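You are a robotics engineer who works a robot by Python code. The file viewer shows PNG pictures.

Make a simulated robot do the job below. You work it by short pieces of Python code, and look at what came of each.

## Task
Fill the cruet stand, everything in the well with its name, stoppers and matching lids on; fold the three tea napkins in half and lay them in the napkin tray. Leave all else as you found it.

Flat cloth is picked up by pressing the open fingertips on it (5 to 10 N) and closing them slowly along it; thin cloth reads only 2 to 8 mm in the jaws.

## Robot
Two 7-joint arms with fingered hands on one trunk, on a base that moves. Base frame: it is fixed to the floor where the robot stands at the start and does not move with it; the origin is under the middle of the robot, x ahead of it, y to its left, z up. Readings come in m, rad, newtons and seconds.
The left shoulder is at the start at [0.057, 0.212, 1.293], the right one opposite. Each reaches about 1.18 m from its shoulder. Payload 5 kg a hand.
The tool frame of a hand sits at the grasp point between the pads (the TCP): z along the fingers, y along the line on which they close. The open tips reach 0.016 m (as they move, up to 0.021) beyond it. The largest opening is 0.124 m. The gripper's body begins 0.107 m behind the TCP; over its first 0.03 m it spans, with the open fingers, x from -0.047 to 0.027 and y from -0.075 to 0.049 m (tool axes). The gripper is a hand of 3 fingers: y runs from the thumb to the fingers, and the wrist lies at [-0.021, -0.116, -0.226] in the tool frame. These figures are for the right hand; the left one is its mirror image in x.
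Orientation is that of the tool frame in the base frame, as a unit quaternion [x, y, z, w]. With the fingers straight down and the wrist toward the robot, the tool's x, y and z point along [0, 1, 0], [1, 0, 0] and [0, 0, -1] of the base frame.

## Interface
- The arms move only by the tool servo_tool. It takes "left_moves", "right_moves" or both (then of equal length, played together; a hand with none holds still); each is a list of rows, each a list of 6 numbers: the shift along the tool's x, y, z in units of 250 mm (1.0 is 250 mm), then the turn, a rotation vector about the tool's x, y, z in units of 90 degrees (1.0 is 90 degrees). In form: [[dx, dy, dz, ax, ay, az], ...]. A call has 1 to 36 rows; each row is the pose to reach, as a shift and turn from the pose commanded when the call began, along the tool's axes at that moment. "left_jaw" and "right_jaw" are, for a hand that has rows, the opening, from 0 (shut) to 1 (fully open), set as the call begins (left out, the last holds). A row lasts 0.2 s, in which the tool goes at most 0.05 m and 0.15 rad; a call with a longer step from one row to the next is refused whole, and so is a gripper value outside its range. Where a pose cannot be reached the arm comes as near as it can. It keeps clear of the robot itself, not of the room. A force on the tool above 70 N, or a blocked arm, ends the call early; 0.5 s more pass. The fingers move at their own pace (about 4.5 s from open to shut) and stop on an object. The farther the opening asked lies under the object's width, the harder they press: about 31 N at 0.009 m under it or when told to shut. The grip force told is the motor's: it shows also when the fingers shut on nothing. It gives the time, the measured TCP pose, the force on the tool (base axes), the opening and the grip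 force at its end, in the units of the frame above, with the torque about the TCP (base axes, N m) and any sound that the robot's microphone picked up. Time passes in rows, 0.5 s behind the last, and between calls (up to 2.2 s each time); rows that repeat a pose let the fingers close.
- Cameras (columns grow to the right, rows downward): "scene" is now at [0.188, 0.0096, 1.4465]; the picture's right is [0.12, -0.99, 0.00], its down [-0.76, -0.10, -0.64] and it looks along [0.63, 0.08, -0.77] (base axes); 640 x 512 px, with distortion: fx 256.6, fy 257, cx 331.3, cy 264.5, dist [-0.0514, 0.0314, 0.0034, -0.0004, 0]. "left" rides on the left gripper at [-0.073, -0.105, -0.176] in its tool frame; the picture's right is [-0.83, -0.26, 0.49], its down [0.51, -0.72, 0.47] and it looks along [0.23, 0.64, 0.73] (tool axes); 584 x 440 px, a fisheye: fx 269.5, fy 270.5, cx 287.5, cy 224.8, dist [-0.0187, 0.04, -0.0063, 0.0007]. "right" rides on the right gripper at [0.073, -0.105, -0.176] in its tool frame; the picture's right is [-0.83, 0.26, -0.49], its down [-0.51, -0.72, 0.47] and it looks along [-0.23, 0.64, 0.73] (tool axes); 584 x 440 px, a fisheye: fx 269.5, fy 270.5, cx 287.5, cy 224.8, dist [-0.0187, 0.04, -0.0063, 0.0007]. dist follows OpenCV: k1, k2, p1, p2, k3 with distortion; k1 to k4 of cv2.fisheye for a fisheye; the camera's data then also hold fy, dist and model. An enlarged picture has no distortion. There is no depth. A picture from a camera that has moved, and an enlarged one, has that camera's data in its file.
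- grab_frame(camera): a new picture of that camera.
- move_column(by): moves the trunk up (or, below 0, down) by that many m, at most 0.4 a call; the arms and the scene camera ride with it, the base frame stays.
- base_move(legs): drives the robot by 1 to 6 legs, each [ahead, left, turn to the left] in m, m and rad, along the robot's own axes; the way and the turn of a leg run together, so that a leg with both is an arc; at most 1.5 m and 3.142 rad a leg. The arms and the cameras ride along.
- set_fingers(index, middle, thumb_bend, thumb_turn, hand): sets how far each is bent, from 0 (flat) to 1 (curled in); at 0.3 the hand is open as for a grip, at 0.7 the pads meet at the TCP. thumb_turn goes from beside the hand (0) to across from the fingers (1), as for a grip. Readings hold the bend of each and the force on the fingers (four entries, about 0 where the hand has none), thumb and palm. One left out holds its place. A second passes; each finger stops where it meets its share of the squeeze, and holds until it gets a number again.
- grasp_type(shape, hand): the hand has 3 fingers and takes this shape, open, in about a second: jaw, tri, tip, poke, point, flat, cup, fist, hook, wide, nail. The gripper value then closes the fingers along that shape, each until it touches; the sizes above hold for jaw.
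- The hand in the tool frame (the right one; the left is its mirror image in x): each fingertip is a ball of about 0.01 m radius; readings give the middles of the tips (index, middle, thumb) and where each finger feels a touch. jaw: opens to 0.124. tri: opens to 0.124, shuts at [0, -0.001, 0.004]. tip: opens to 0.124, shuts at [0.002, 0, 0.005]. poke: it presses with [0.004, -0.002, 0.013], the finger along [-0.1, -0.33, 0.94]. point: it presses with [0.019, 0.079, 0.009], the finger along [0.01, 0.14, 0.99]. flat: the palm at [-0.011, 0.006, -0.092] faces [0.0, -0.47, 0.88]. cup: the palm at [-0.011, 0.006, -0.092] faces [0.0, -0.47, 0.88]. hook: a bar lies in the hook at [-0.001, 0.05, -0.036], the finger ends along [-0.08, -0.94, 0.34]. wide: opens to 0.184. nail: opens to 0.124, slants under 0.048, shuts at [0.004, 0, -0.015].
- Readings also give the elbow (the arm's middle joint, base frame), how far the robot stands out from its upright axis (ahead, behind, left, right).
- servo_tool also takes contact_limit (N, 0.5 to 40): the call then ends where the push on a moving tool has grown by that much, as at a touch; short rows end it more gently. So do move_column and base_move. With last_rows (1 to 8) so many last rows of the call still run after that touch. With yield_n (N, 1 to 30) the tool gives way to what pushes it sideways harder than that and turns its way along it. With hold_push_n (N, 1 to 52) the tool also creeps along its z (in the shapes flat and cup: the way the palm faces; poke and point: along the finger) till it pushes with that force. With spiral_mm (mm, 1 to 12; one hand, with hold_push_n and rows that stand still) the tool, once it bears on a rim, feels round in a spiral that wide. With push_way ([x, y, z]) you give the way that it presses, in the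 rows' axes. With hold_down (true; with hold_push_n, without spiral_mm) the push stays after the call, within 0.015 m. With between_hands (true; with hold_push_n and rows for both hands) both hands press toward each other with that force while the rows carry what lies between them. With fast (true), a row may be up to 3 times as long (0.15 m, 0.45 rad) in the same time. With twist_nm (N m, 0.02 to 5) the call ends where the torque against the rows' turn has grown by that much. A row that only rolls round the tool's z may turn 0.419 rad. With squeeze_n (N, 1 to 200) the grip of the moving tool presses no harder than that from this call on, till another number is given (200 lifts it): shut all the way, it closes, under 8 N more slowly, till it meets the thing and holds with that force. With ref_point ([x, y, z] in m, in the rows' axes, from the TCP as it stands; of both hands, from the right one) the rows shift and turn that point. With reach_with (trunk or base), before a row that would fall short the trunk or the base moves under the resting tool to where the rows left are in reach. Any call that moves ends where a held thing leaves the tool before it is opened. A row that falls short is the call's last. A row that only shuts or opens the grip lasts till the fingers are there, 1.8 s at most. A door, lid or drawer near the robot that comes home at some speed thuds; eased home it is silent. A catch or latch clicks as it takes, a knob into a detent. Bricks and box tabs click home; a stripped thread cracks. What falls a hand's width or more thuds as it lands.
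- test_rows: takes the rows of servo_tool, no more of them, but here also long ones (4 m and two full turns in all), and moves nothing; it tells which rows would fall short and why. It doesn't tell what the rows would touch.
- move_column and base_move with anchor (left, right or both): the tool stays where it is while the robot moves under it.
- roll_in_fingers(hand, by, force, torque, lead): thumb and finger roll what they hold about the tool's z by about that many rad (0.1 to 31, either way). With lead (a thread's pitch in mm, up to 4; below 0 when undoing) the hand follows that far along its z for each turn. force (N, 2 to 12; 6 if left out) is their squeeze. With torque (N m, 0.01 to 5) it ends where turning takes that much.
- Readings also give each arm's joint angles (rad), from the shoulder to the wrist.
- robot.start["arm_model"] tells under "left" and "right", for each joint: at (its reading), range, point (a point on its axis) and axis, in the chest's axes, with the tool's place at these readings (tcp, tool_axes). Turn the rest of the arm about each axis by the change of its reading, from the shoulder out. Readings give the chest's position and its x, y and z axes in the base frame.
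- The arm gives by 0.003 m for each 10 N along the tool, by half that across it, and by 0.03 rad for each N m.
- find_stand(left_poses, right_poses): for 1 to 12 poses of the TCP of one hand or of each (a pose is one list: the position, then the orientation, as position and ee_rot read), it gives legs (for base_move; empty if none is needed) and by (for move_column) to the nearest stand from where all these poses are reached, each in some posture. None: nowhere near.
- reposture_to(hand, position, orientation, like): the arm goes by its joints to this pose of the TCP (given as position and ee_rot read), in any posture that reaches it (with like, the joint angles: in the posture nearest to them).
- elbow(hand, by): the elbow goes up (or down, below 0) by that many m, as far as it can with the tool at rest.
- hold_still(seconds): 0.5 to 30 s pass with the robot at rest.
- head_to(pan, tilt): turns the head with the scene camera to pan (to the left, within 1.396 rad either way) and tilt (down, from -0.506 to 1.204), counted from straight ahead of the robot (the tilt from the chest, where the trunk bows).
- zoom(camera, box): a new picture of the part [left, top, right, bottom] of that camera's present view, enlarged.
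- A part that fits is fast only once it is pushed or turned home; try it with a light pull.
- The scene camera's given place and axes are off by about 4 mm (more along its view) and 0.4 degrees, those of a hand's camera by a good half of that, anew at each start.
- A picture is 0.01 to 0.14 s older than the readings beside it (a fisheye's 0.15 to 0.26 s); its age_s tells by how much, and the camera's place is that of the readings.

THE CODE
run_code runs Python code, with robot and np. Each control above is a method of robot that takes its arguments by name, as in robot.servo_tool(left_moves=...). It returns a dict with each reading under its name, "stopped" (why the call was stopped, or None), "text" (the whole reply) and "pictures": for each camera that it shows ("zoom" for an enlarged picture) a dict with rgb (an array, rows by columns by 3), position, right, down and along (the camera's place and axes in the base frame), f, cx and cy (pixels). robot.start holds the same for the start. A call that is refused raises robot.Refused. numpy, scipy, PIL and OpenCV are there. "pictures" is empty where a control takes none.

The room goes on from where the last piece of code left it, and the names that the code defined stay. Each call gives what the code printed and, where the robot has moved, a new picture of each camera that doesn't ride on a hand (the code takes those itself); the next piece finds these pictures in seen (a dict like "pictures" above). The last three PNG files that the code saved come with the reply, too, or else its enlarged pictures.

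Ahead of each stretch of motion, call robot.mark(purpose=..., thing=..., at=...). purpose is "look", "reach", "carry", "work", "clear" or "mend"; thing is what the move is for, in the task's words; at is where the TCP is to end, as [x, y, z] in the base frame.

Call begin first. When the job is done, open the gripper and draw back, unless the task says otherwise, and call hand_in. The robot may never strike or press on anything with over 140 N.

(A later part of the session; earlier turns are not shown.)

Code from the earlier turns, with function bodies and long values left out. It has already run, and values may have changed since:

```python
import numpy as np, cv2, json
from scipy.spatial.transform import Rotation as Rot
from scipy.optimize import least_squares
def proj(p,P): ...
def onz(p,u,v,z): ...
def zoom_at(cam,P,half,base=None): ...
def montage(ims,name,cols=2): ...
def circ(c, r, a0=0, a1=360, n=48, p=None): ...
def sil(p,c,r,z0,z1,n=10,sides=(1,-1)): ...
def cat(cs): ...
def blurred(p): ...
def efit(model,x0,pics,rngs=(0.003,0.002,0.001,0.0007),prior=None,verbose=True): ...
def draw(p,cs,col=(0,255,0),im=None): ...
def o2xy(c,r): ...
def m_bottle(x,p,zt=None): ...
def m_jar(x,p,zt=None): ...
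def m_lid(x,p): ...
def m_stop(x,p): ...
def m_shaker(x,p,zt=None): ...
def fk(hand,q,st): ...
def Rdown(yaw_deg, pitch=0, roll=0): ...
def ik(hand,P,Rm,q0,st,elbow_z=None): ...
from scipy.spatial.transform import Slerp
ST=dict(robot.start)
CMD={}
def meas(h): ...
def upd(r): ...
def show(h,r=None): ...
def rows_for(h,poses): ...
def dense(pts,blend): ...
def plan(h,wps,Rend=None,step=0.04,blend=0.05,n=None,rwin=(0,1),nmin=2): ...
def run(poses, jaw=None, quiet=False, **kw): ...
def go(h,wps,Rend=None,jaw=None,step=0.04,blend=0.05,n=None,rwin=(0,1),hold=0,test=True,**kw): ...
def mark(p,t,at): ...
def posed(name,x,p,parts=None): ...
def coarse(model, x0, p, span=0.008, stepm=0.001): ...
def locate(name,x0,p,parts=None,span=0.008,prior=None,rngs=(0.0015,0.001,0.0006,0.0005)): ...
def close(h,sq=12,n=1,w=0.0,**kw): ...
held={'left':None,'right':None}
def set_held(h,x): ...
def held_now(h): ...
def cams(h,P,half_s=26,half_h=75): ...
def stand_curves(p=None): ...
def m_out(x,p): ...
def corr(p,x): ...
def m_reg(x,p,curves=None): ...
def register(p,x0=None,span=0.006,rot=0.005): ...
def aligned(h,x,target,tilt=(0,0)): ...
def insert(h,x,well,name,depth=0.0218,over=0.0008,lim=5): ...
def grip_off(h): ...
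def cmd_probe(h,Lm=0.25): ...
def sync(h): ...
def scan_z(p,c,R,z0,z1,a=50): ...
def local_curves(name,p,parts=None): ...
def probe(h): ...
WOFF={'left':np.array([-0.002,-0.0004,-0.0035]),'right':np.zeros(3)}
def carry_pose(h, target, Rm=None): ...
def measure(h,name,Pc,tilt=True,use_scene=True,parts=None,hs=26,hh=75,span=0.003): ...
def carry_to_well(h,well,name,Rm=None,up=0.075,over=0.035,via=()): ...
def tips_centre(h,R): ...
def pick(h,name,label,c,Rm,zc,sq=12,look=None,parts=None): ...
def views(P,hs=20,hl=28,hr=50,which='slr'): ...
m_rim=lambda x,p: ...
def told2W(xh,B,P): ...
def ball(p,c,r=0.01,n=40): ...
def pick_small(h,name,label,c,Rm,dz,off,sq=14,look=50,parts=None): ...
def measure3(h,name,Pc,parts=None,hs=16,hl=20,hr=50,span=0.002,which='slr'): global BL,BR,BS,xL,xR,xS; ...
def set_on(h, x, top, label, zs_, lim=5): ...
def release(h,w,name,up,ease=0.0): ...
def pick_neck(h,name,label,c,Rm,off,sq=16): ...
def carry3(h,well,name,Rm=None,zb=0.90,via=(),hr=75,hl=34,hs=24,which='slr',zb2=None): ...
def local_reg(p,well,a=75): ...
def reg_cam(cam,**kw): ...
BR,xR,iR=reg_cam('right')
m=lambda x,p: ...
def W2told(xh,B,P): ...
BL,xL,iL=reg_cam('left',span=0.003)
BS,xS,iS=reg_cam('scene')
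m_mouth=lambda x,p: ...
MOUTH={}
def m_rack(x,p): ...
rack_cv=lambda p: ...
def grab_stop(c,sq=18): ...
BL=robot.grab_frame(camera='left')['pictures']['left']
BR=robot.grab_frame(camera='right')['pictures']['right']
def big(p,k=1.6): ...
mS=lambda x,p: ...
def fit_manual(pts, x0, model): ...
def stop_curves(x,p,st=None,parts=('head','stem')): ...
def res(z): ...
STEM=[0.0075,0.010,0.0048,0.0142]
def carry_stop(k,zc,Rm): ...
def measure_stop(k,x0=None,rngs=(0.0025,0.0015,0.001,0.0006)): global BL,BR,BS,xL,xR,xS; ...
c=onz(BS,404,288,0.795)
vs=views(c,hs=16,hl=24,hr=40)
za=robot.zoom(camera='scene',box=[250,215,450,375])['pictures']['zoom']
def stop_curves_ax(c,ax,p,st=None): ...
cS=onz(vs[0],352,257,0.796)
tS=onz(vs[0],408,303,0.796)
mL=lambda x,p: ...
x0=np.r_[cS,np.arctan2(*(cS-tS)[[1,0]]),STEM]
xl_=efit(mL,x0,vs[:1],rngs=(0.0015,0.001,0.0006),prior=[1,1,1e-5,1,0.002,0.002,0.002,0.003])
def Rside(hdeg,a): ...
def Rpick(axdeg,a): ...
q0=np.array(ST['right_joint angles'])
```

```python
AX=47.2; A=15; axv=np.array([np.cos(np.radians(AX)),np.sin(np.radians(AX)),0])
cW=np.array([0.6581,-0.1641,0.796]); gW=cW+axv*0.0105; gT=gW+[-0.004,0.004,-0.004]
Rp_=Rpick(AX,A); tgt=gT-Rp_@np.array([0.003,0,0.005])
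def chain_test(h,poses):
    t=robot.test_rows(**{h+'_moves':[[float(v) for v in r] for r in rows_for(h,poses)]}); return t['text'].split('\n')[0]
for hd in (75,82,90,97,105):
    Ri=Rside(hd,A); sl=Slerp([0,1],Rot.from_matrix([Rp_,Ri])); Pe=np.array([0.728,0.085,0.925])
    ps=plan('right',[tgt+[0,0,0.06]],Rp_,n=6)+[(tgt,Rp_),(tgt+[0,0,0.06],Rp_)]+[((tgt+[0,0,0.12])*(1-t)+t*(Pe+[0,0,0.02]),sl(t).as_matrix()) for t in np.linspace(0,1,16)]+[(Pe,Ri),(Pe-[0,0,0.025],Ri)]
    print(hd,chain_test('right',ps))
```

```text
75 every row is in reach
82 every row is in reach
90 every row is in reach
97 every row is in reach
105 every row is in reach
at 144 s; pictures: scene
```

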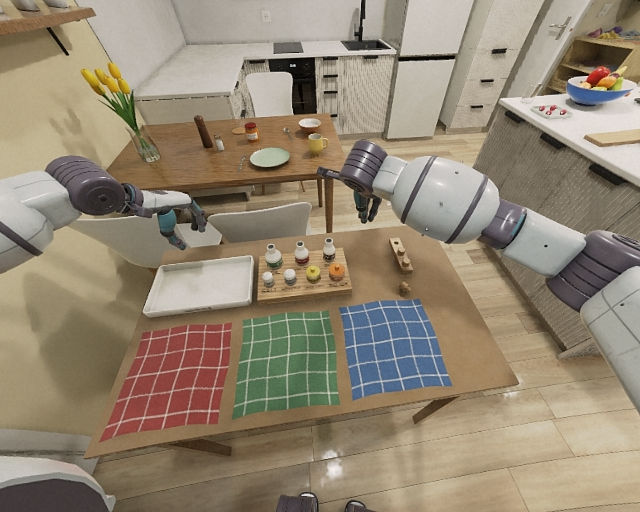

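```python
mark('mend','stopper',tgt)
r=upd(robot.grasp_type(shape='tip',hand='right')); show('right',r); print(ST['right_fingertips'],ST['right_bend']); probe('right')
go('right',[tgt+[0.01,0,0.11],tgt+[0,0,0.045]],Rp_,jaw=0.044,blend=0.05,n=11,rwin=(0,0.85),squeeze_n=8)
print(ST['right_fingertips'],ST['right_bend'])
BR=robot.grab_frame(camera='right')['pictures']['right']; BL=robot.grab_frame(camera='left')['pictures']['left']
hp=zoom_at('right',gT,50,BR)
vs=views(gW+[0,0,0.035],hs=28,hl=30,which='sl')
montage(vs+[hp],'d1.png',3)
```

```text
right t 145.4 P [ 0.7893 -0.0138  0.945 ] cmd-P [-0.3267 -0.1738 -0.3358] ang err 0.14 F [0.1, -0.5, 0.1] w 0.1134 gf 0.1 elbow [0.4731, -0.3871, 1.1332] q [ 1.56  0.45 -1.32  1.69 -2.56  1.64 -1.67] stopped: None
[[0.0012, 0.0649, 0.005], [-0.0122, -0.0059, -0.0536], [0.0001, -0.0668, 0.0041]] [0.33, 0.92, 0.33, 0.98]
right t 148.2 P [ 0.6599 -0.1535  0.8407] cmd-P [ 0.2445 -0.0725  1.9061] ang err 0.31 F [0.0, 0.0, 0.0] w 0.0457 gf 0.0 elbow [0.4692, -0.4422, 1.2112] q [ 1.78  0.57 -1.85  1.84 -2.27  1.78 -1.13] stopped: None
   extra {"right joints allow a turn about the tool's z of": [4.363, -1.571]}
[[0.0007, 0.0312, 0.0051], [-0.013, -0.0035, -0.057], [-0.0004, -0.0336, 0.0028]] [0.55, 0.93, 0.55, 1.0]
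at 148 s; pictures: scene, d1.png
```

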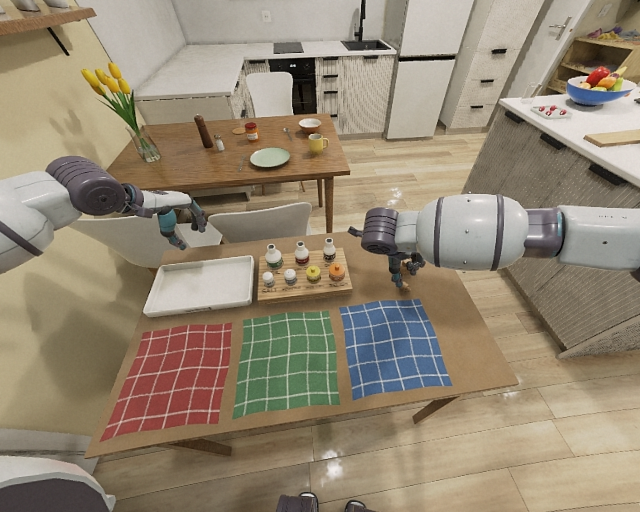

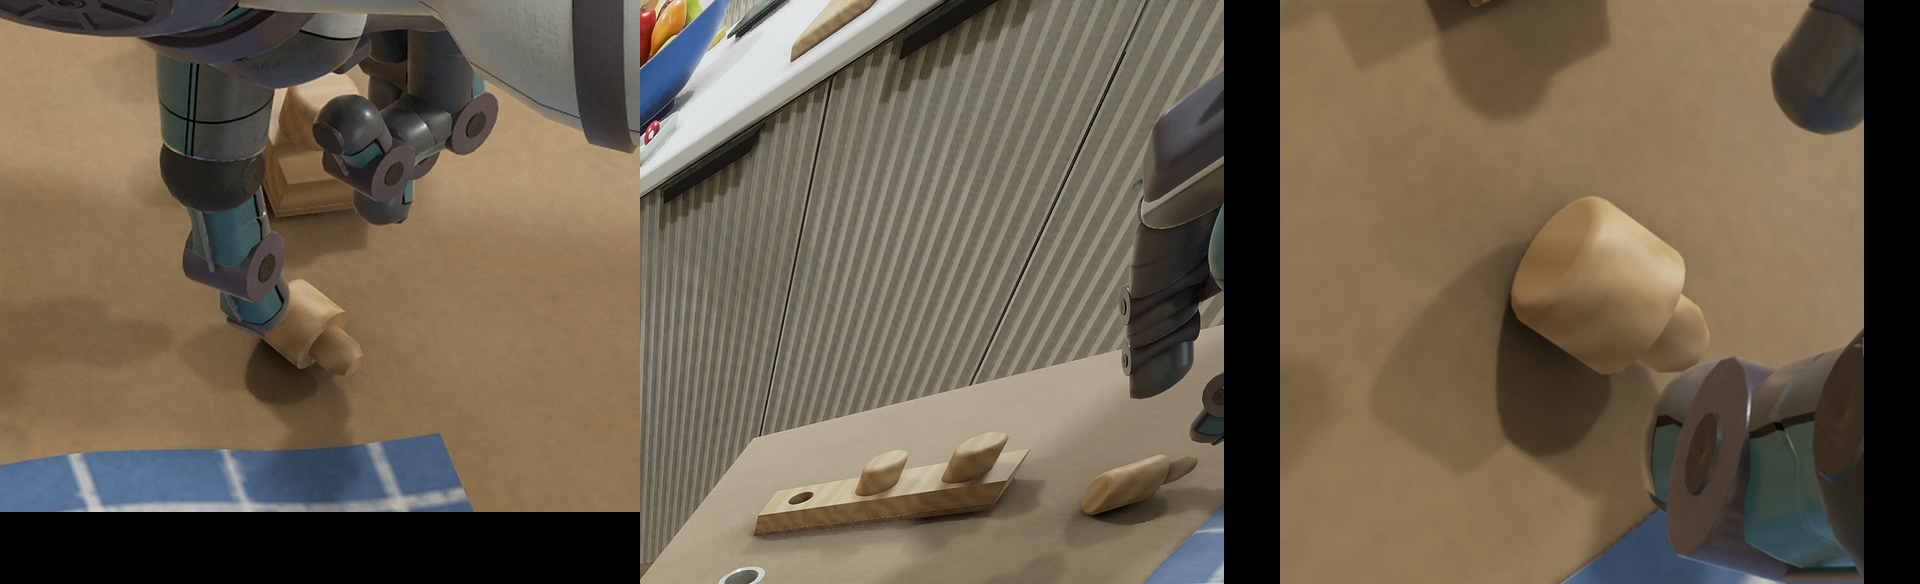

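```python
STEM=[0.007,0.010,0.0046,0.0141]
def stop_curves_ax(c,ax,p,st=None):
    rs,l1,rt,ls=STEM if st is None else st
    ax=np.array(ax,float); ax/=np.linalg.norm(ax); Rm=Rot.align_vectors([ax],[[0,0,1.]])[0].as_matrix()
    q={'position':Rm.T@(np.array(p['position'])-c)}; R=0.0122; O=[0,0]; d=q['position']-[0,0,0.018]
    el=np.arctan2(d[2],np.hypot(d[0],d[1])); above=q['position'][2]>0.01
    cs=sil(q,O,R,0.002,0.016,10); rr=0.0035
    zt=0.0208-rr+rr*np.cos(el); rt_=R-rr+rr*abs(np.sin(el))
    if above: cs+=[circ([0,0,0.0002],R,-85,85,24,q),circ([0,0,zt],rt_,120,240,16,q),circ([0,0,-ls],rt,-60,60,12,q)]+sil(q,O,rs,-l1,-0.006,4)
    else: cs+=[circ([0,0,0.0],R,-100,100,30,q),circ([0,0,zt],rt_,-60,60,16,q),circ([0,0,-ls],rt,0,360,24,q)]+sil(q,O,rs,-l1,-0.002,6)
    return [(P@Rm.T+c,T@Rm.T) for P,T in cs]
mT=lambda x,p:stop_curves_ax(np.array(x[:3]),[np.cos(x[3]),np.sin(x[3]),0],p)
x0=coarse(mT,np.r_[cW+[-0.004,0.004,-0.004],np.radians(AX)],hp,0.006)
xt_=efit(mT,x0,[hp],rngs=(0.0015,0.001,0.0006),prior=[0.005,0.005,0.003,0.02]); print('told - W',xt_[:3]-cW,np.degrees(xt_[3]))
P,Rm=meas('right'); d0=cW-xt_[:3]; T=[P+Rm@np.array(t)+d0 for t in ST['right_fingertips']]
v2=[corr(zoom_at('scene',gW+[0,0,0.035],22,BS),xS),corr(zoom_at('left',gW+[-0.03,0,0.03],20,BL),xL)]
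montage([draw(p,[ball(p,t) for t in T]) for p in v2]+[draw(hp,mT(xt_,hp)+[ball(hp,t-d0) for t in T])],'d1.png',3)
```

```text
fit [ 0.6522 -0.1647  0.7875  0.8195] med res mm 0.15 n 83
told - W [-0.0059 -0.0006 -0.0085] 46.956550647052836
at 148 s; pictures: d1.png
```

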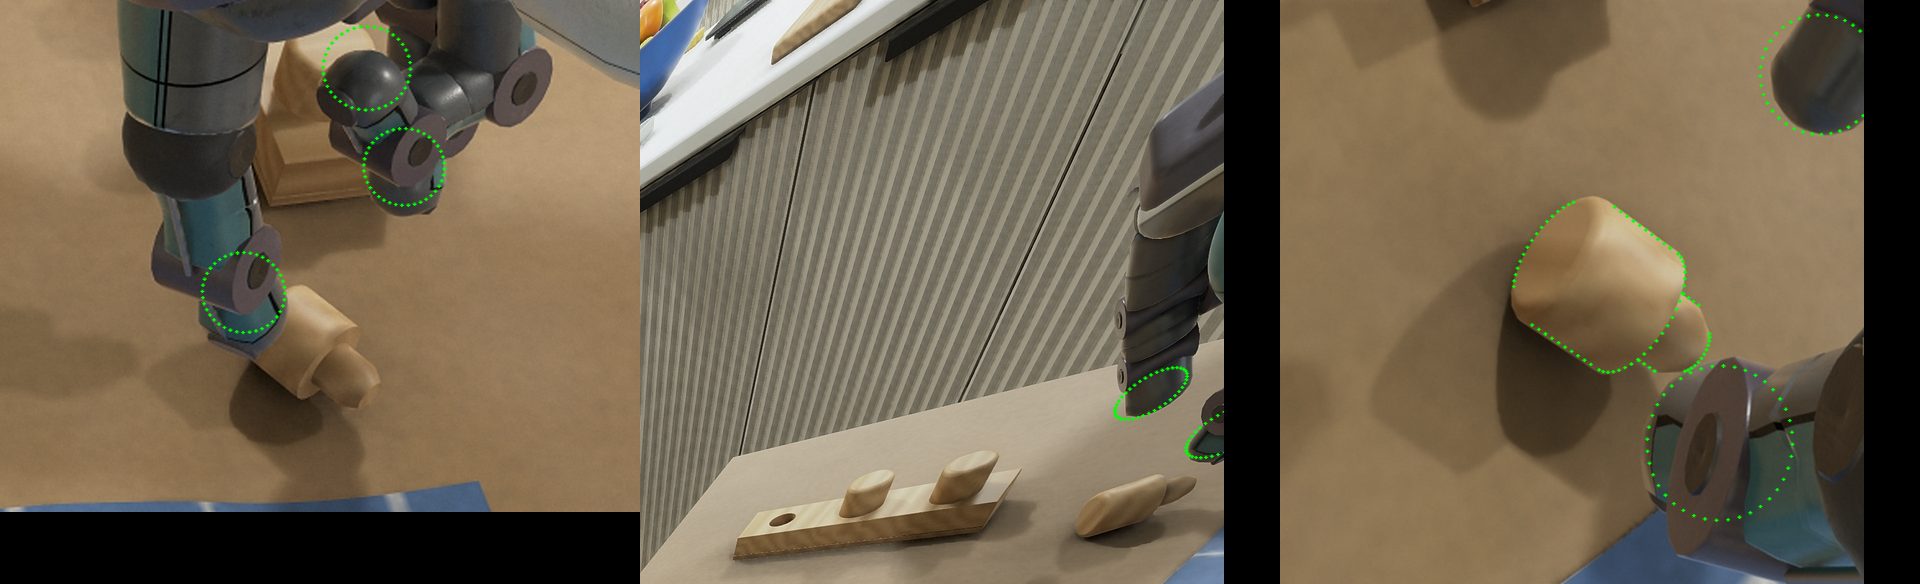

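```python
P,Rm=meas('right'); print(P,hp['position']-Rm@[0.073,-0.105,-0.176],CMD['right'][0]); 
Sn=robot.grab_frame(camera='scene')['pictures']['scene']; print(Sn['position'],BS['position'],Sn['along'],BS['along'],ST['chest position'],ST['trunk travel left (down, up)'])
BS,xS,iS=reg_cam('scene'); BL,xL,iL=reg_cam('left',span=0.003)
v2=[corr(zoom_at('scene',gW+[0,0,0.025],17,BS),xS),corr(robot.zoom(camera='left',box=[520,60,584,124])['pictures']['zoom'],xL)]
print(proj(BL,gW))
u,v=proj(BL,gW+[0,0,0.02])[0]; v2[1]=corr(robot.zoom(camera='left',box=[int(u-14),int(v-14),int(u+14),int(v+14)])['pictures']['zoom'],xL)
d0=np.array([0.005,-0.001,0.004]); T=[P+Rm@np.array(t)+d0 for t in ST['right_fingertips']]
montage([big(draw(p,[ball(p,t) for t in T]+mT([*cW,np.radians(AX)],p)),1.4) for p in v2],'d1.png',2)
```

```text
[ 0.6599 -0.1535  0.8407] [ 0.66   -0.1529  0.8411] [ 0.6601 -0.1536  0.8426]
[0.1872 0.0096 1.4479] [0.1878 0.0088 1.4473] [ 0.633   0.079  -0.7701] [ 0.6329  0.0793 -0.7702] [0.0378, 0.0001, 1.3022] [-0.483, 0.08]
   fit [ 0.0006  0.     -0.0007  0.     -0.0001 -0.    ] med res mm 0.01 n 189
   fit [ 0.0017 -0.0046  0.0041  0.0018  0.0001 -0.0107] med res mm 0.28 n 194
[[570.2581  79.6522]]
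Traceback (most recent call last):
  File "code69", line 7, in <module>
    u,v=proj(BL,gW+[0,0,0.02])[0]; v2[1]=corr(robot.zoom(camera='left',box=[int(u-14),int(v-14),int(u+14),int(v+14)])['pictures']['zoom'],xL)
                                              ~~~~~~~~~~^^^^^^^^^^^^^^^^^^^^^^^^^^^^^^^^^^^^^^^^^^^^^^^^^^^^^^^^^^^^^
Refused: 586 is not a number from 0 to 584
at 148 s; pictures: 533_zoom.png, 534_zoom.png, 535_zoom.png
```

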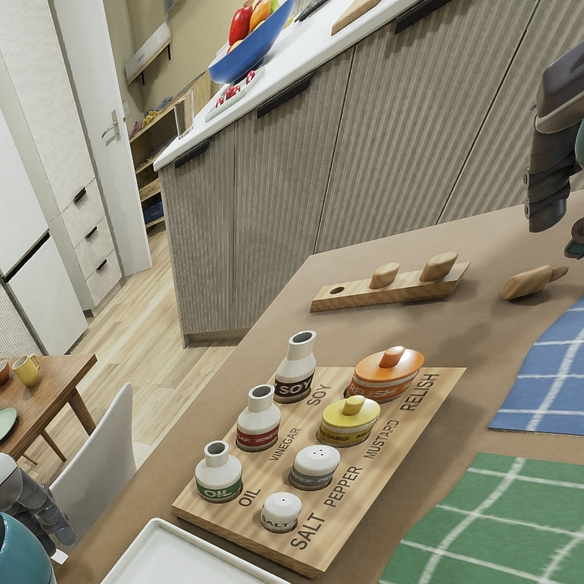

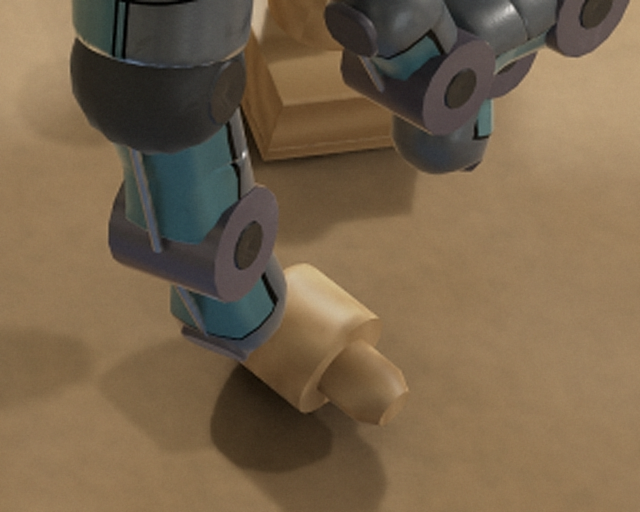

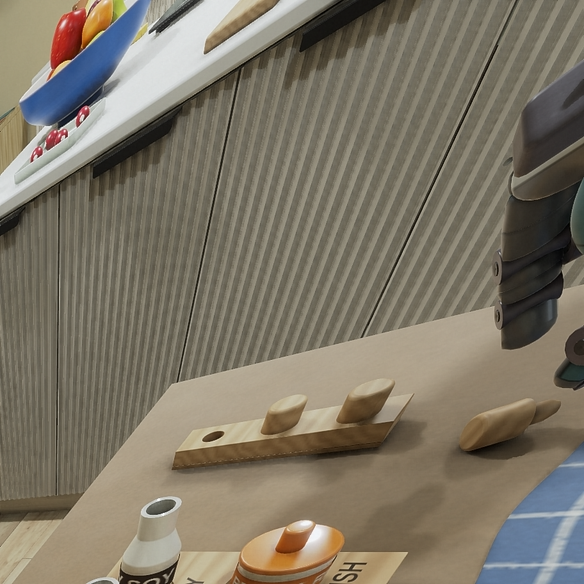

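```python
d0=np.array([0.005,-0.0012,0.004]); mid=np.array([0.0002,-0.001,0.004])
tgt=gW-d0-Rp_@mid; sync('right')
mark('mend','stopper',tgt)
ps=[(tgt+[0,0,z],Rp_) for z in (0.04,0.028,0.017,0.010,0.006,0.0035,0.0015,0.0,-0.0015,-0.003,-0.0045)]
r=run({'right':ps},contact_limit=2); probe('right'); print('above planned mm',(meas('right')[0]-tgt)*1000, ST['right_finger forces'],ST['right_fingertips'])
BR=robot.grab_frame(camera='right')['pictures']['right']
hp=zoom_at('right',gW-d0,45,BR); v2=[corr(zoom_at('scene',gW,15,BS),xS),corr(zoom_at('left',gW,16,BL),xL),hp]
montage(v2,'d1.png',3)
```

```text
right t 151.5 P [ 0.6617 -0.1549  0.7946] cmd-P [-0.16   -0.3574 -3.1845] ang err 0.28 F [0.0, 0.0, 0.5] w 0.0461 gf 0.0 elbow [0.468, -0.434, 1.188] q [ 1.72  0.55 -1.88  1.78 -2.32  1.73 -1.12] stopped: stopped in row 11 (right hand): the force on the tool changed by as much as was asked; the commanded pose now lies on the row's line, as far along as the tool got
   extra {'right_touch': [None, None, [0.0041, -0.0377, 0.016]], "right joints allow a turn about the tool's z of": [4.363, -1.571], 'stopped in row 11 (right hand)': "the force on the tool changed by as much as was asked; the commanded pose now lies on the row's line, as far along as the tool got"}
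above planned mm [ 0.16    0.3574 -1.3155] [0.1, 0.1, 0.1, 0.1, 0.5, 0.0] [[0.0007, 0.0312, 0.0051], [-0.013, -0.0035, -0.057], [-0.0004, -0.0336, 0.0028]]
at 151 s; pictures: scene, d1.png
```

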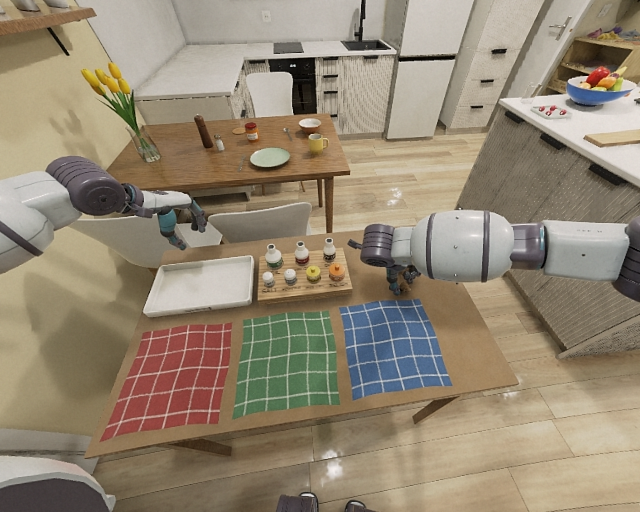

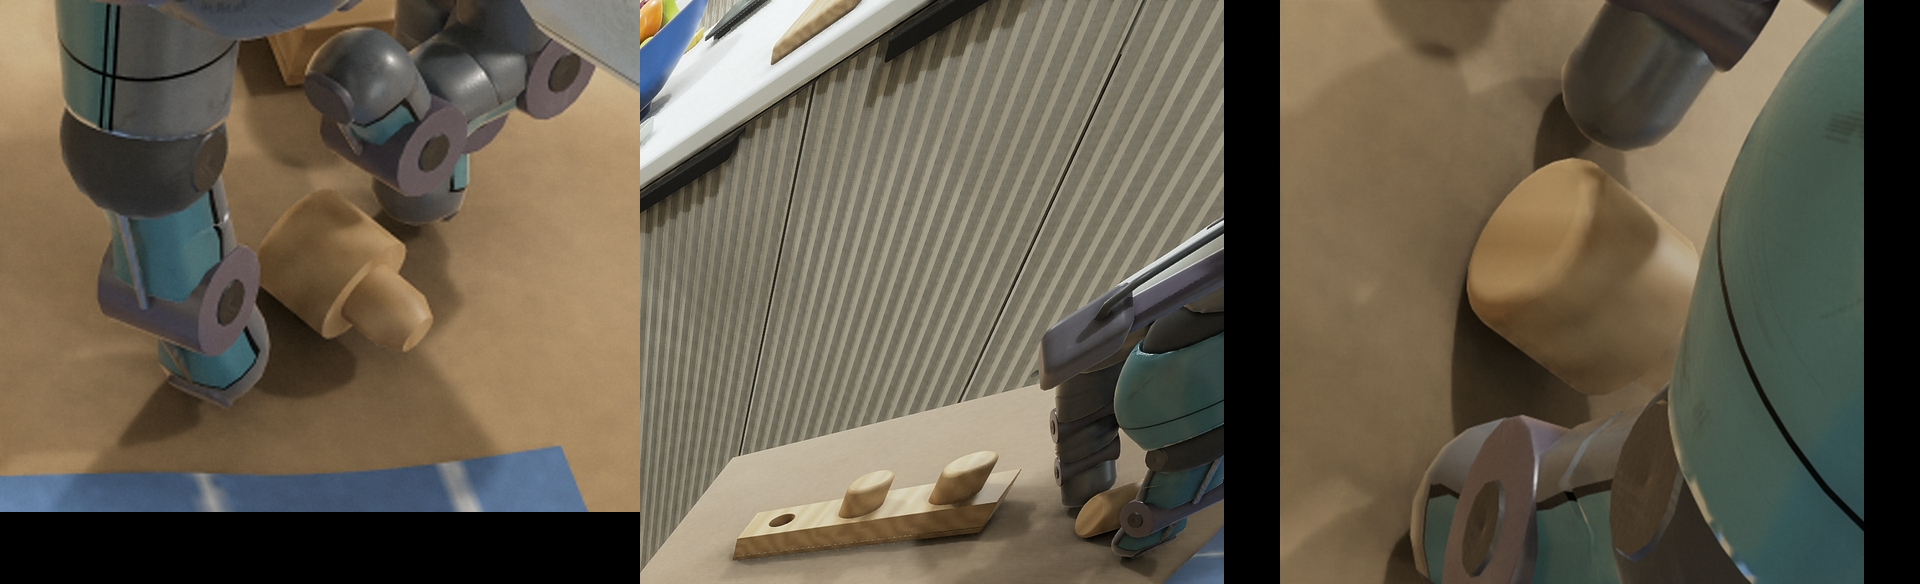

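```python
P=meas('right')[0]+Rp_@[0,0.0015,0]
r=run({'right':[(P,Rp_)]},{'right':0.0},squeeze_n=8); probe('right')
print(ST['right_fingertips'],ST['right_finger forces'])
BR=robot.grab_frame(camera='right')['pictures']['right']
hp=zoom_at('right',gW-d0,45,BR); v2=[corr(zoom_at('scene',gW,15,BS),xS),hp]
montage(v2,'d1.png',2)
```

```text
right t 152.1 P [ 0.6632 -0.1562  0.795 ] cmd-P [-0.3994  0.2808 -0.4   ] ang err 0.21 F [0.1, -0.4, 0.6] w 0.0403 gf 0.0 elbow [0.468, -0.4349, 1.1881] q [ 1.72  0.56 -1.88  1.78 -2.32  1.73 -1.12] stopped: None
   extra {'right_touch': [[0.0056, 0.0315, 0.0164], None, None], "right joints allow a turn about the tool's z of": [4.363, -1.571]}
[[0.0007, 0.0298, 0.005], [-0.013, -0.0035, -0.057], [0.0003, -0.028, 0.003]] [0.4, 0.0, 0.1, 0.0, 0.1, 0.0]
at 152 s; pictures: scene, d1.png
```

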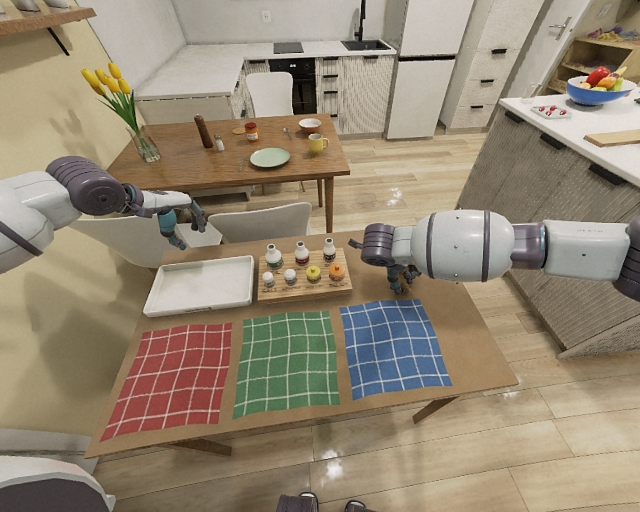

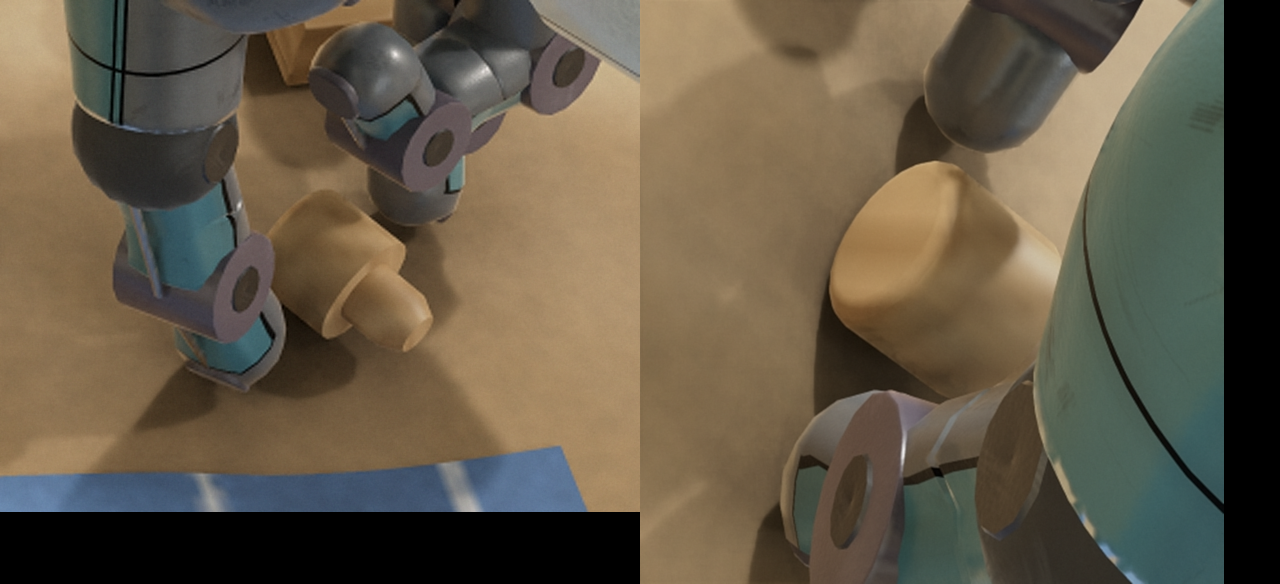

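```python
r=run({'right':[CMD['right']]*2},{'right':0.0},squeeze_n=8); probe('right')
print(ST['right_fingertips'],ST['right_finger forces'])
BR=robot.grab_frame(camera='right')['pictures']['right']
hp=zoom_at('right',gW-d0,45,BR); v2=[corr(zoom_at('scene',gW,15,BS),xS),hp]
montage(v2,'d1.png',2)
```

```text
right t 153.0 P [ 0.6635 -0.1562  0.7956] cmd-P [-1.3312  0.6314 -0.8287] ang err 0.29 F [0.9, -1.5, 3.2] w 0.022 gf 0.1 elbow [0.4679, -0.434, 1.188] q [ 1.72  0.55 -1.88  1.78 -2.32  1.73 -1.12] stopped: None
   extra {'left_mean force': [0.54, 0.21, -0.01], 'right_mean force': [0.65, -0.66, 1.72], 'right_touch': [[0.0045, 0.0234, 0.016], None, [0.0001, -0.0112, 0.0038]], "right joints allow a turn about the tool's z of": [4.363, -1.571]}
[[0.0013, 0.0219, 0.0058], [-0.013, -0.0035, -0.057], [0.001, -0.0212, 0.003]] [3.5, 0.1, 0.0, 0.0, 0.6, 0.0]
at 153 s; pictures: scene, d1.png
```

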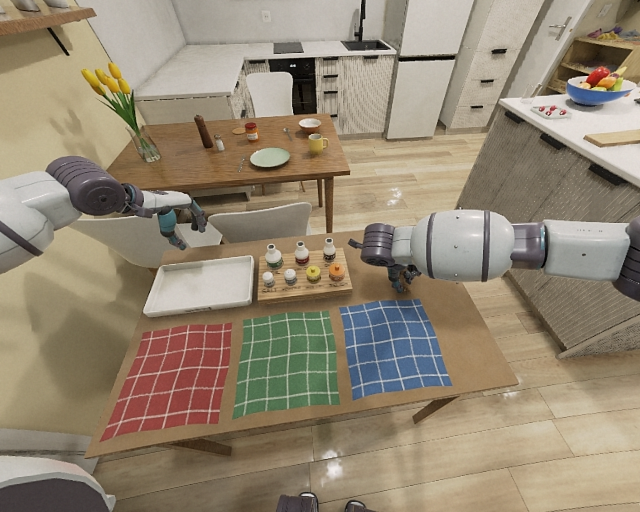

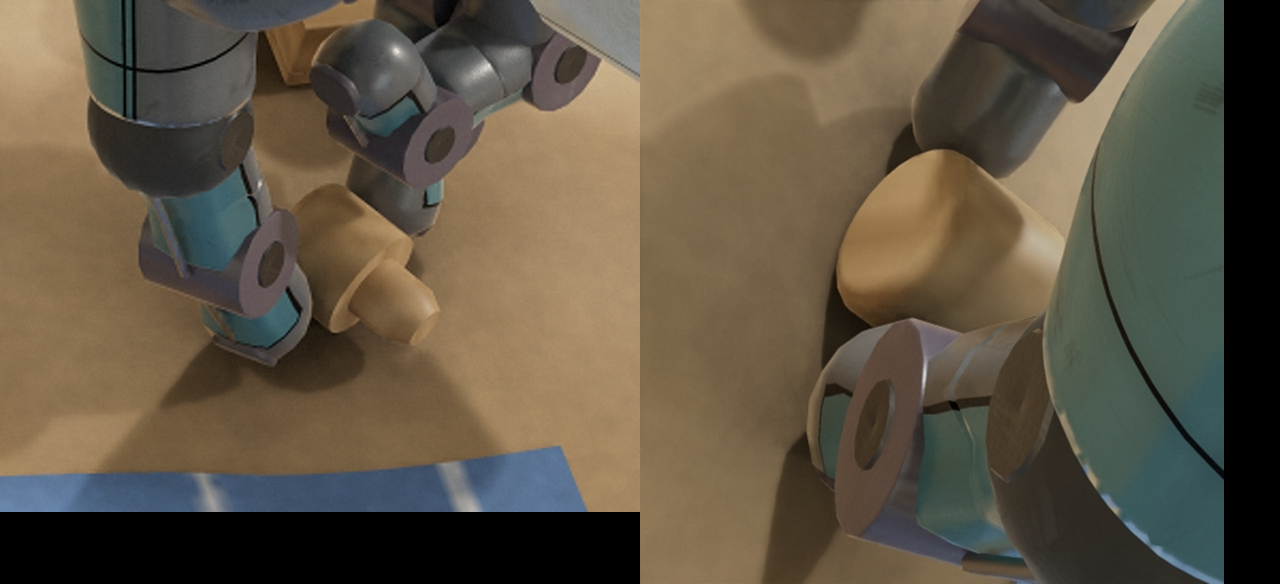

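```python
P=CMD['right'][0]+[0,0,0.0012]
r=run({'right':[(P,CMD['right'][1])]*5}); probe('right')
print(ST['right_fingertips'],ST['right_finger forces'])
BR=robot.grab_frame(camera='right')['pictures']['right']
hp=zoom_at('right',gW-d0,45,BR); v2=[corr(zoom_at('scene',gW,15,BS),xS),hp]
montage(v2,'d1.png',2)
```

```text
right t 154.1 P [ 0.6623 -0.1562  0.7961] cmd-P [ 0.4039  0.2933 -0.4257] ang err 0.29 F [0.2, -0.1, -0.2] w 0.0209 gf 3.4 elbow [0.4679, -0.435, 1.1889] q [ 1.73  0.56 -1.88  1.78 -2.32  1.73 -1.12] stopped: None
   extra {'left_mean force': [0.53, 0.21, -0.04], 'right_mean force': [-0.02, 0.0, 0.04], 'right_touch': [[0.002, 0.0116, 0.0047], None, [-0.0004, -0.0123, 0.0035]], "right joints allow a turn about the tool's z of": [4.363, -1.571]}
[[0.0022, 0.0206, 0.0056], [-0.0119, -0.0041, -0.0658], [0.001, -0.0212, 0.003]] [2.4, 0.1, 0.0, 0.0, 2.5, 0.1]
at 154 s; pictures: scene, d1.png
```

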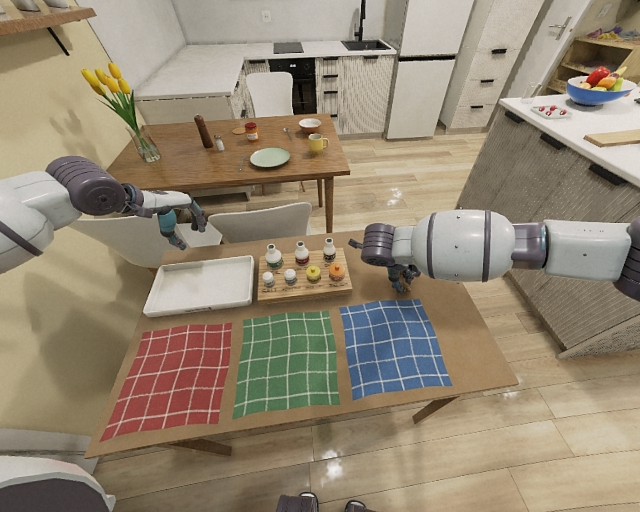

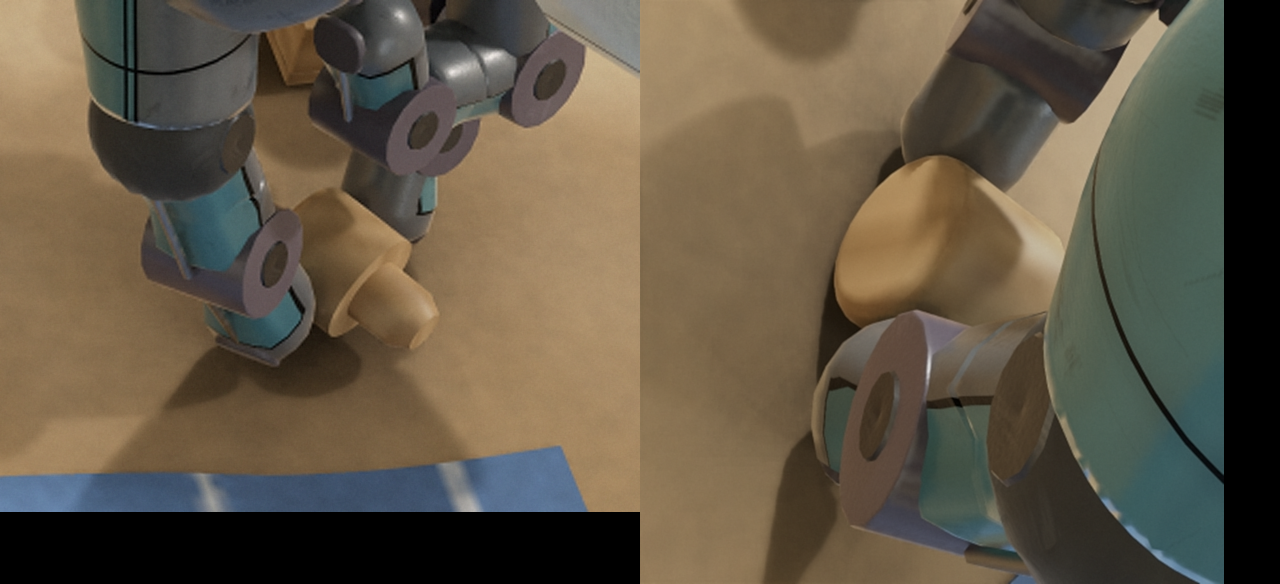

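```python
mark('mend','stopper',[0.728,0.085,0.905])
t0=(ST['right_fingertips'],ST['right_touch'])
P0=CMD['right'][0]
r=run({'right':[(P0+[0,0,z],CMD['right'][1]) for z in (0.001,0.004,0.010,0.018,0.026,0.03)]}); probe('right')
print(t0,ST['right_fingertips'],ST['right_finger forces'])
P,Rm=meas('right'); g=P+Rm@np.array([0.001,-0.0003,0.004])
BR=robot.grab_frame(camera='right')['pictures']['right']
hp=zoom_at('right',g,45,BR); v2=[corr(zoom_at('scene',g+d0,15,BS),xS),hp]
def axv_(az,el): return np.array([np.cos(az)*np.cos(el),np.sin(az)*np.cos(el),np.sin(el)])
mF=lambda x,p:stop_curves_ax(np.array(x[:3]),axv_(x[3],x[4]),p)
xf=efit(mF,np.r_[g+d0-axv*0.0105,np.radians(AX),0],v2[:1],rngs=(0.002,0.001,0.0006),prior=[0.003,0.003,0.001,0.05,0.05]); print(np.degrees(xf[3:]),'tool',Rm.T@(xf[:3]-d0-P))
montage([draw(v2[0],mF(xf,v2[0])),hp],'d1.png',2)
```

```text
right t 155.7 P [ 0.6627 -0.1564  0.8257] cmd-P [-0.0003  0.2704  0.3824] ang err 0.28 F [-0.2, -0.3, -0.2] w 0.0205 gf 3.4 elbow [0.4681, -0.4412, 1.204] q [ 1.76  0.57 -1.86  1.82 -2.29  1.76 -1.13] stopped: None
   extra {'right_touch': [[0.0016, 0.0119, 0.0059], None, [0.0011, -0.0114, 0.0052]], "right joints allow a turn about the tool's z of": [4.363, -1.571]}
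([[0.0022, 0.0206, 0.0056], [-0.0119, -0.0041, -0.0658], [0.001, -0.0212, 0.003]], [[0.002, 0.0116, 0.0047], None, [-0.0004, -0.0123, 0.0035]]) [[0.0021, 0.0204, 0.0051], [-0.0119, -0.0041, -0.0658], [0.001, -0.0212, 0.003]] [2.0, 0.0, 0.1, 0.0, 2.0, 0.1]
   fit [ 0.6601 -0.1646  0.8258  0.8667  0.0571] med res mm 0.12 n 47
[49.6608  3.274 ] tool [-0.0089 -0.0008  0.0065]
at 156 s; pictures: scene, d1.png
```

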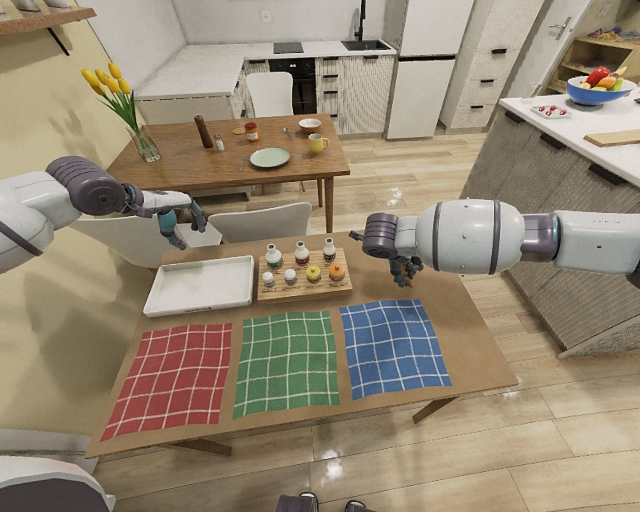

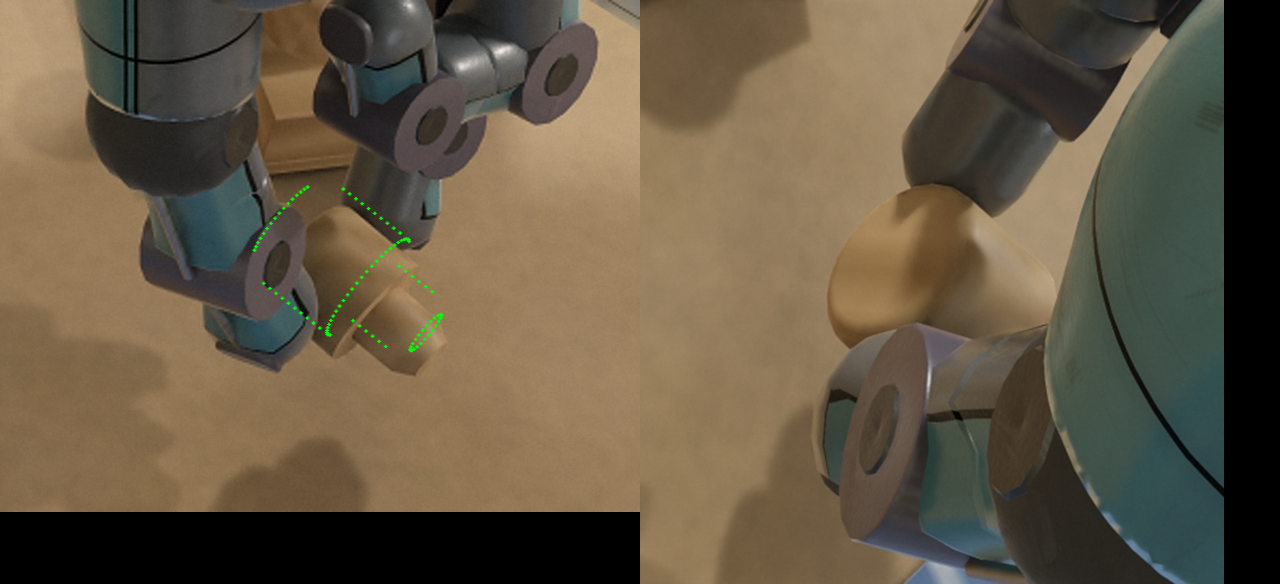

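```python
def fit_pts(pts,x0,model,prior):
    x0=np.array(x0,float)
    def res(x):
        o=[]
        for p,q in pts:
            P_,T_=cat(model(x,p)); uv=proj(p,P_); t=proj(p,P_+T_*1e-4)-uv; t/=np.linalg.norm(t,axis=1)[:,None]
            sc=((x[:3]-p['position'])@p['along'])/p['f']*1000
            for a in q:
                d=uv-a; i=np.argmin((d**2).sum(1)); o.append((d[i,0]*t[i,1]-d[i,1]*t[i,0])*sc)
        return np.r_[o,(x-x0)/np.array(prior)*0.3]
    s=least_squares(res,x0,x_scale=0.001,loss='soft_l1',f_scale=0.3); print('manual',s.x,np.abs(s.fun).max()); return s.x
hpW=corr(hp,np.r_[d0,0,0,0])
x0=np.r_[xf[:3]+[-0.002,0,-0.003],np.radians(AX),0.25]
xf2=efit(mF,x0,[v2[0]],rngs=(0.002,0.0015,0.001,0.0006),prior=[0.003,0.003,0.002,0.1,0.2]); print(np.degrees(xf2[3:]))
xf3=efit(mF,xf2,[v2[0],hpW],rngs=(0.003,0.002,0.001,0.0006),prior=[0.003,0.003,0.003,0.1,0.2]); print(np.degrees(xf3[3:]))
for xx in (xf2,xf3):
    o=Rm.T@(xx[:3]-d0-P); a=Rm.T@axv_(xx[3],xx[4]); print('origin',o,'axis',a,'axis at x=0.0015',o+a*(0.0015-o[0])/a[0])
T=[P+Rm@np.array(t)+d0 for t in ST['right_fingertips']]
lv=corr(zoom_at('left',g+d0,16,BL),xL)
montage([draw(p,[ball(p,t) for t in T],(255,0,0),im=draw(p,mF(xf3,p))) for p in (v2[0],hpW,lv)],'d1.png',3)
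```

```text
Traceback (most recent call last):
  File "code75", line 15, in <module>
    xf2=efit(mF,x0,[v2[0]],rngs=(0.002,0.0015,0.001,0.0006),prior=[0.003,0.003,0.002,0.1,0.2]); print(np.degrees(xf2[3:]))
  File "code8", line 41, in efit
    s=least_squares(res,x,loss='cauchy',f_scale=max(0.2,rg*200),x_scale=0.001); x=s.x
  File "code8", line 38, in res
    o=[(((proj(p,cat(model(x,p))[0])-m)*n).sum(1)*sc*1000)[ok] for p,(m,n,ok,sc) in zip(pics,obs)]
          ~~~~~~~~~~~~~~~~~~~~~~~~~~^~
ValueError: operands could not be broadcast together with shapes (80,2) (102,2)
at 156 s; pictures: none, as the robot has not moved
```

```python
def stop_curves_ax(c,ax,p,st=None):
    rs,l1,rt,ls=STEM if st is None else st
    ax=np.array(ax,float); ax/=np.linalg.norm(ax); Rm=Rot.align_vectors([ax],[[0,0,1.]])[0].as_matrix()
    q={'position':Rm.T@(np.array(p['position'])-c)}; R=0.0122; O=[0,0]; d=q['position']-[0,0,0.018]
    el=np.arctan2(d[2],np.hypot(d[0],d[1])); above=p.setdefault('_above',q['position'][2]>-0.15)
    cs=sil(q,O,R,0.002,0.016,10); rr=0.0035
    zt=0.0208-rr+rr*np.cos(el); rt_=R-rr+rr*abs(np.sin(el))
    if above: cs+=[circ([0,0,0.0002],R,-85,85,24,q),circ([0,0,zt],rt_,120,240,16,q),circ([0,0,-ls],rt,-60,60,12,q)]+sil(q,O,rs,-l1,-0.006,4)
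    else: cs+=[circ([0,0,0.0],R,-100,100,30,q),circ([0,0,zt],rt_,-60,60,16,q),circ([0,0,-ls],rt,0,360,24,q)]+sil(q,O,rs,-l1,-0.002,6)
    return [(P@Rm.T+c,T@Rm.T) for P,T in cs]
x0=coarse(mF,x0,v2[0],0.003)
xf2=efit(mF,x0,[v2[0]],rngs=(0.002,0.0015,0.001,0.0006),prior=[0.003,0.003,0.002,0.1,0.2]); print(np.degrees(xf2[3:]))
xf3=efit(mF,xf2,[v2[0],hpW],rngs=(0.003,0.002,0.001,0.0006),prior=[0.003,0.003,0.003,0.1,0.2]); print(np.degrees(xf3[3:]))
for xx in (xf2,xf3):
    o=Rm.T@(xx[:3]-d0-P); a=Rm.T@axv_(xx[3],xx[4]); print('origin',o,'axis',a,'axis at x=0.0015',o+a*(0.0015-o[0])/a[0])
T=[P+Rm@np.array(t)+d0 for t in ST['right_fingertips']]
lv=corr(zoom_at('left',g+d0,16,BL),xL)
montage([draw(p,[ball(p,t) for t in T],(255,0,0),im=draw(p,mF(xf3,p))) for p in (v2[0],hpW,lv)],'d1.png',3)
```

```text
fit [ 0.6565 -0.1662  0.8232  0.8833  0.1581] med res mm 0.10 n 77
[50.6075  9.0562]
   fit [ 0.6577 -0.1667  0.8218  0.8797  0.2226] med res mm 0.20 n 136
[50.4008 12.7554]
origin [-0.0117 -0.0024  0.0099] axis [ 0.9097 -0.0601 -0.4108] axis at x=0.0015 [ 0.0015 -0.0033  0.004 ]
origin [-0.0109 -0.0012  0.0111] axis [ 0.8815 -0.0557 -0.4688] axis at x=0.0015 [ 0.0015 -0.0019  0.0045]
at 156 s; pictures: d1.png
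```

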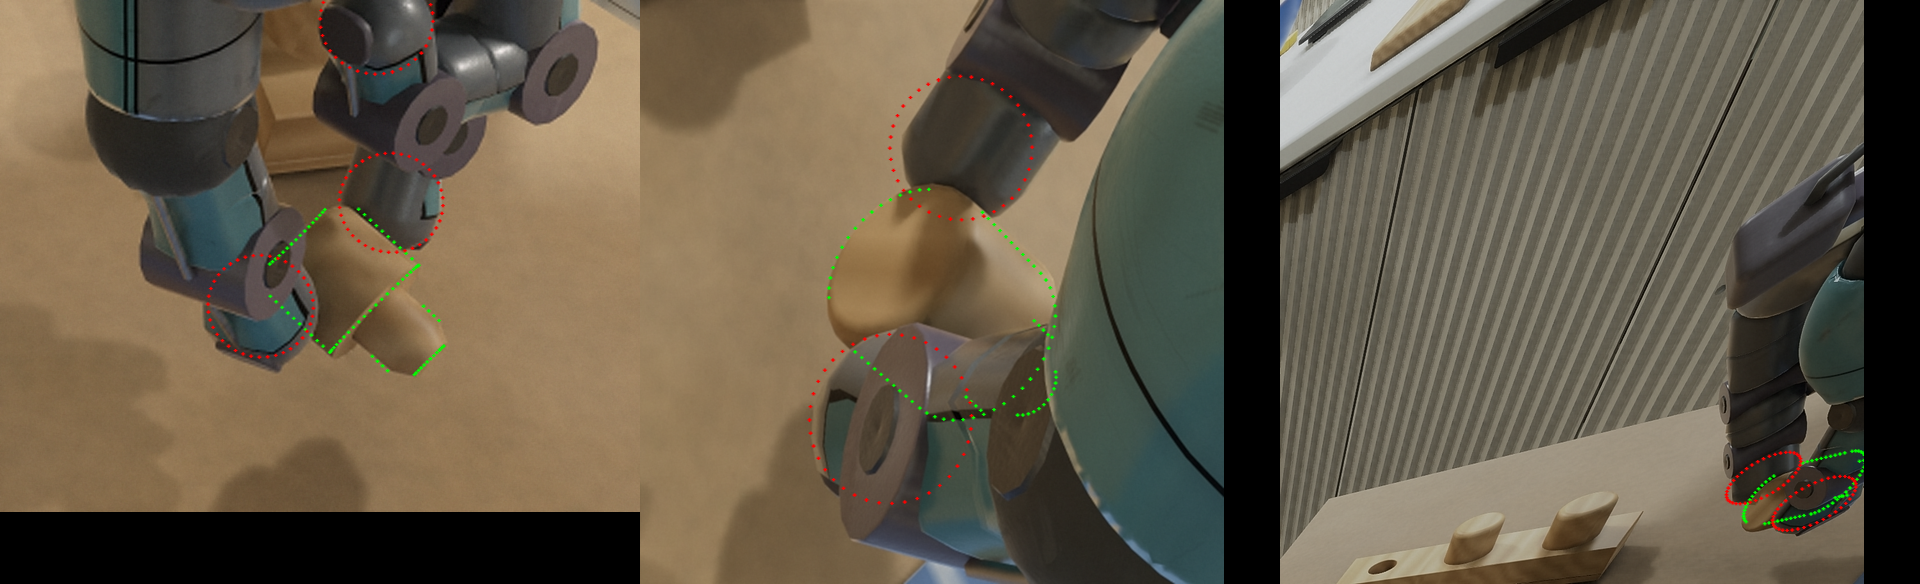

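```python
hA=zoom_at('right',g,45,BR); sA=zoom_at('scene',g+d0,15,BS)
r=upd(robot.hold_still(seconds=0.8)); show('right',r); print(ST['right_fingertips'],ST['right_finger forces'])
hB=zoom_at('right',g,45,BR); sB=zoom_at('scene',g+d0,15,BS)
def dif(a,b): return np.clip(128+3*(b['rgb'].astype(int)-a['rgb'].astype(int)),0,255).astype(np.uint8)
montage([sA,sB,dif(sA,sB),hA,hB,dif(hA,hB)],'d1.png',3)
```

```text
right t 156.5 P [ 0.663  -0.1561  0.8259] cmd-P [-0.2588 -0.0829  0.3461] ang err 0.28 F [-0.3, 0.0, -0.1] w 0.0205 gf 3.3 elbow [0.4681, -0.4412, 1.204] q [ 1.76  0.57 -1.86  1.82 -2.29  1.76 -1.13] stopped: None
   extra {'left_mean force': [0.5, 0.22, -0.03], 'right_mean force': [0.03, 0.0, -0.04], 'right_touch': [[0.0017, 0.0119, 0.0062], None, [0.0012, -0.0118, 0.005]]}
[[0.0021, 0.0204, 0.0051], [-0.0119, -0.0041, -0.0658], [0.001, -0.0212, 0.003]] [2.1, 0.0, 0.0, 0.0, 1.9, 0.1]
at 157 s; pictures: scene, d1.png
```

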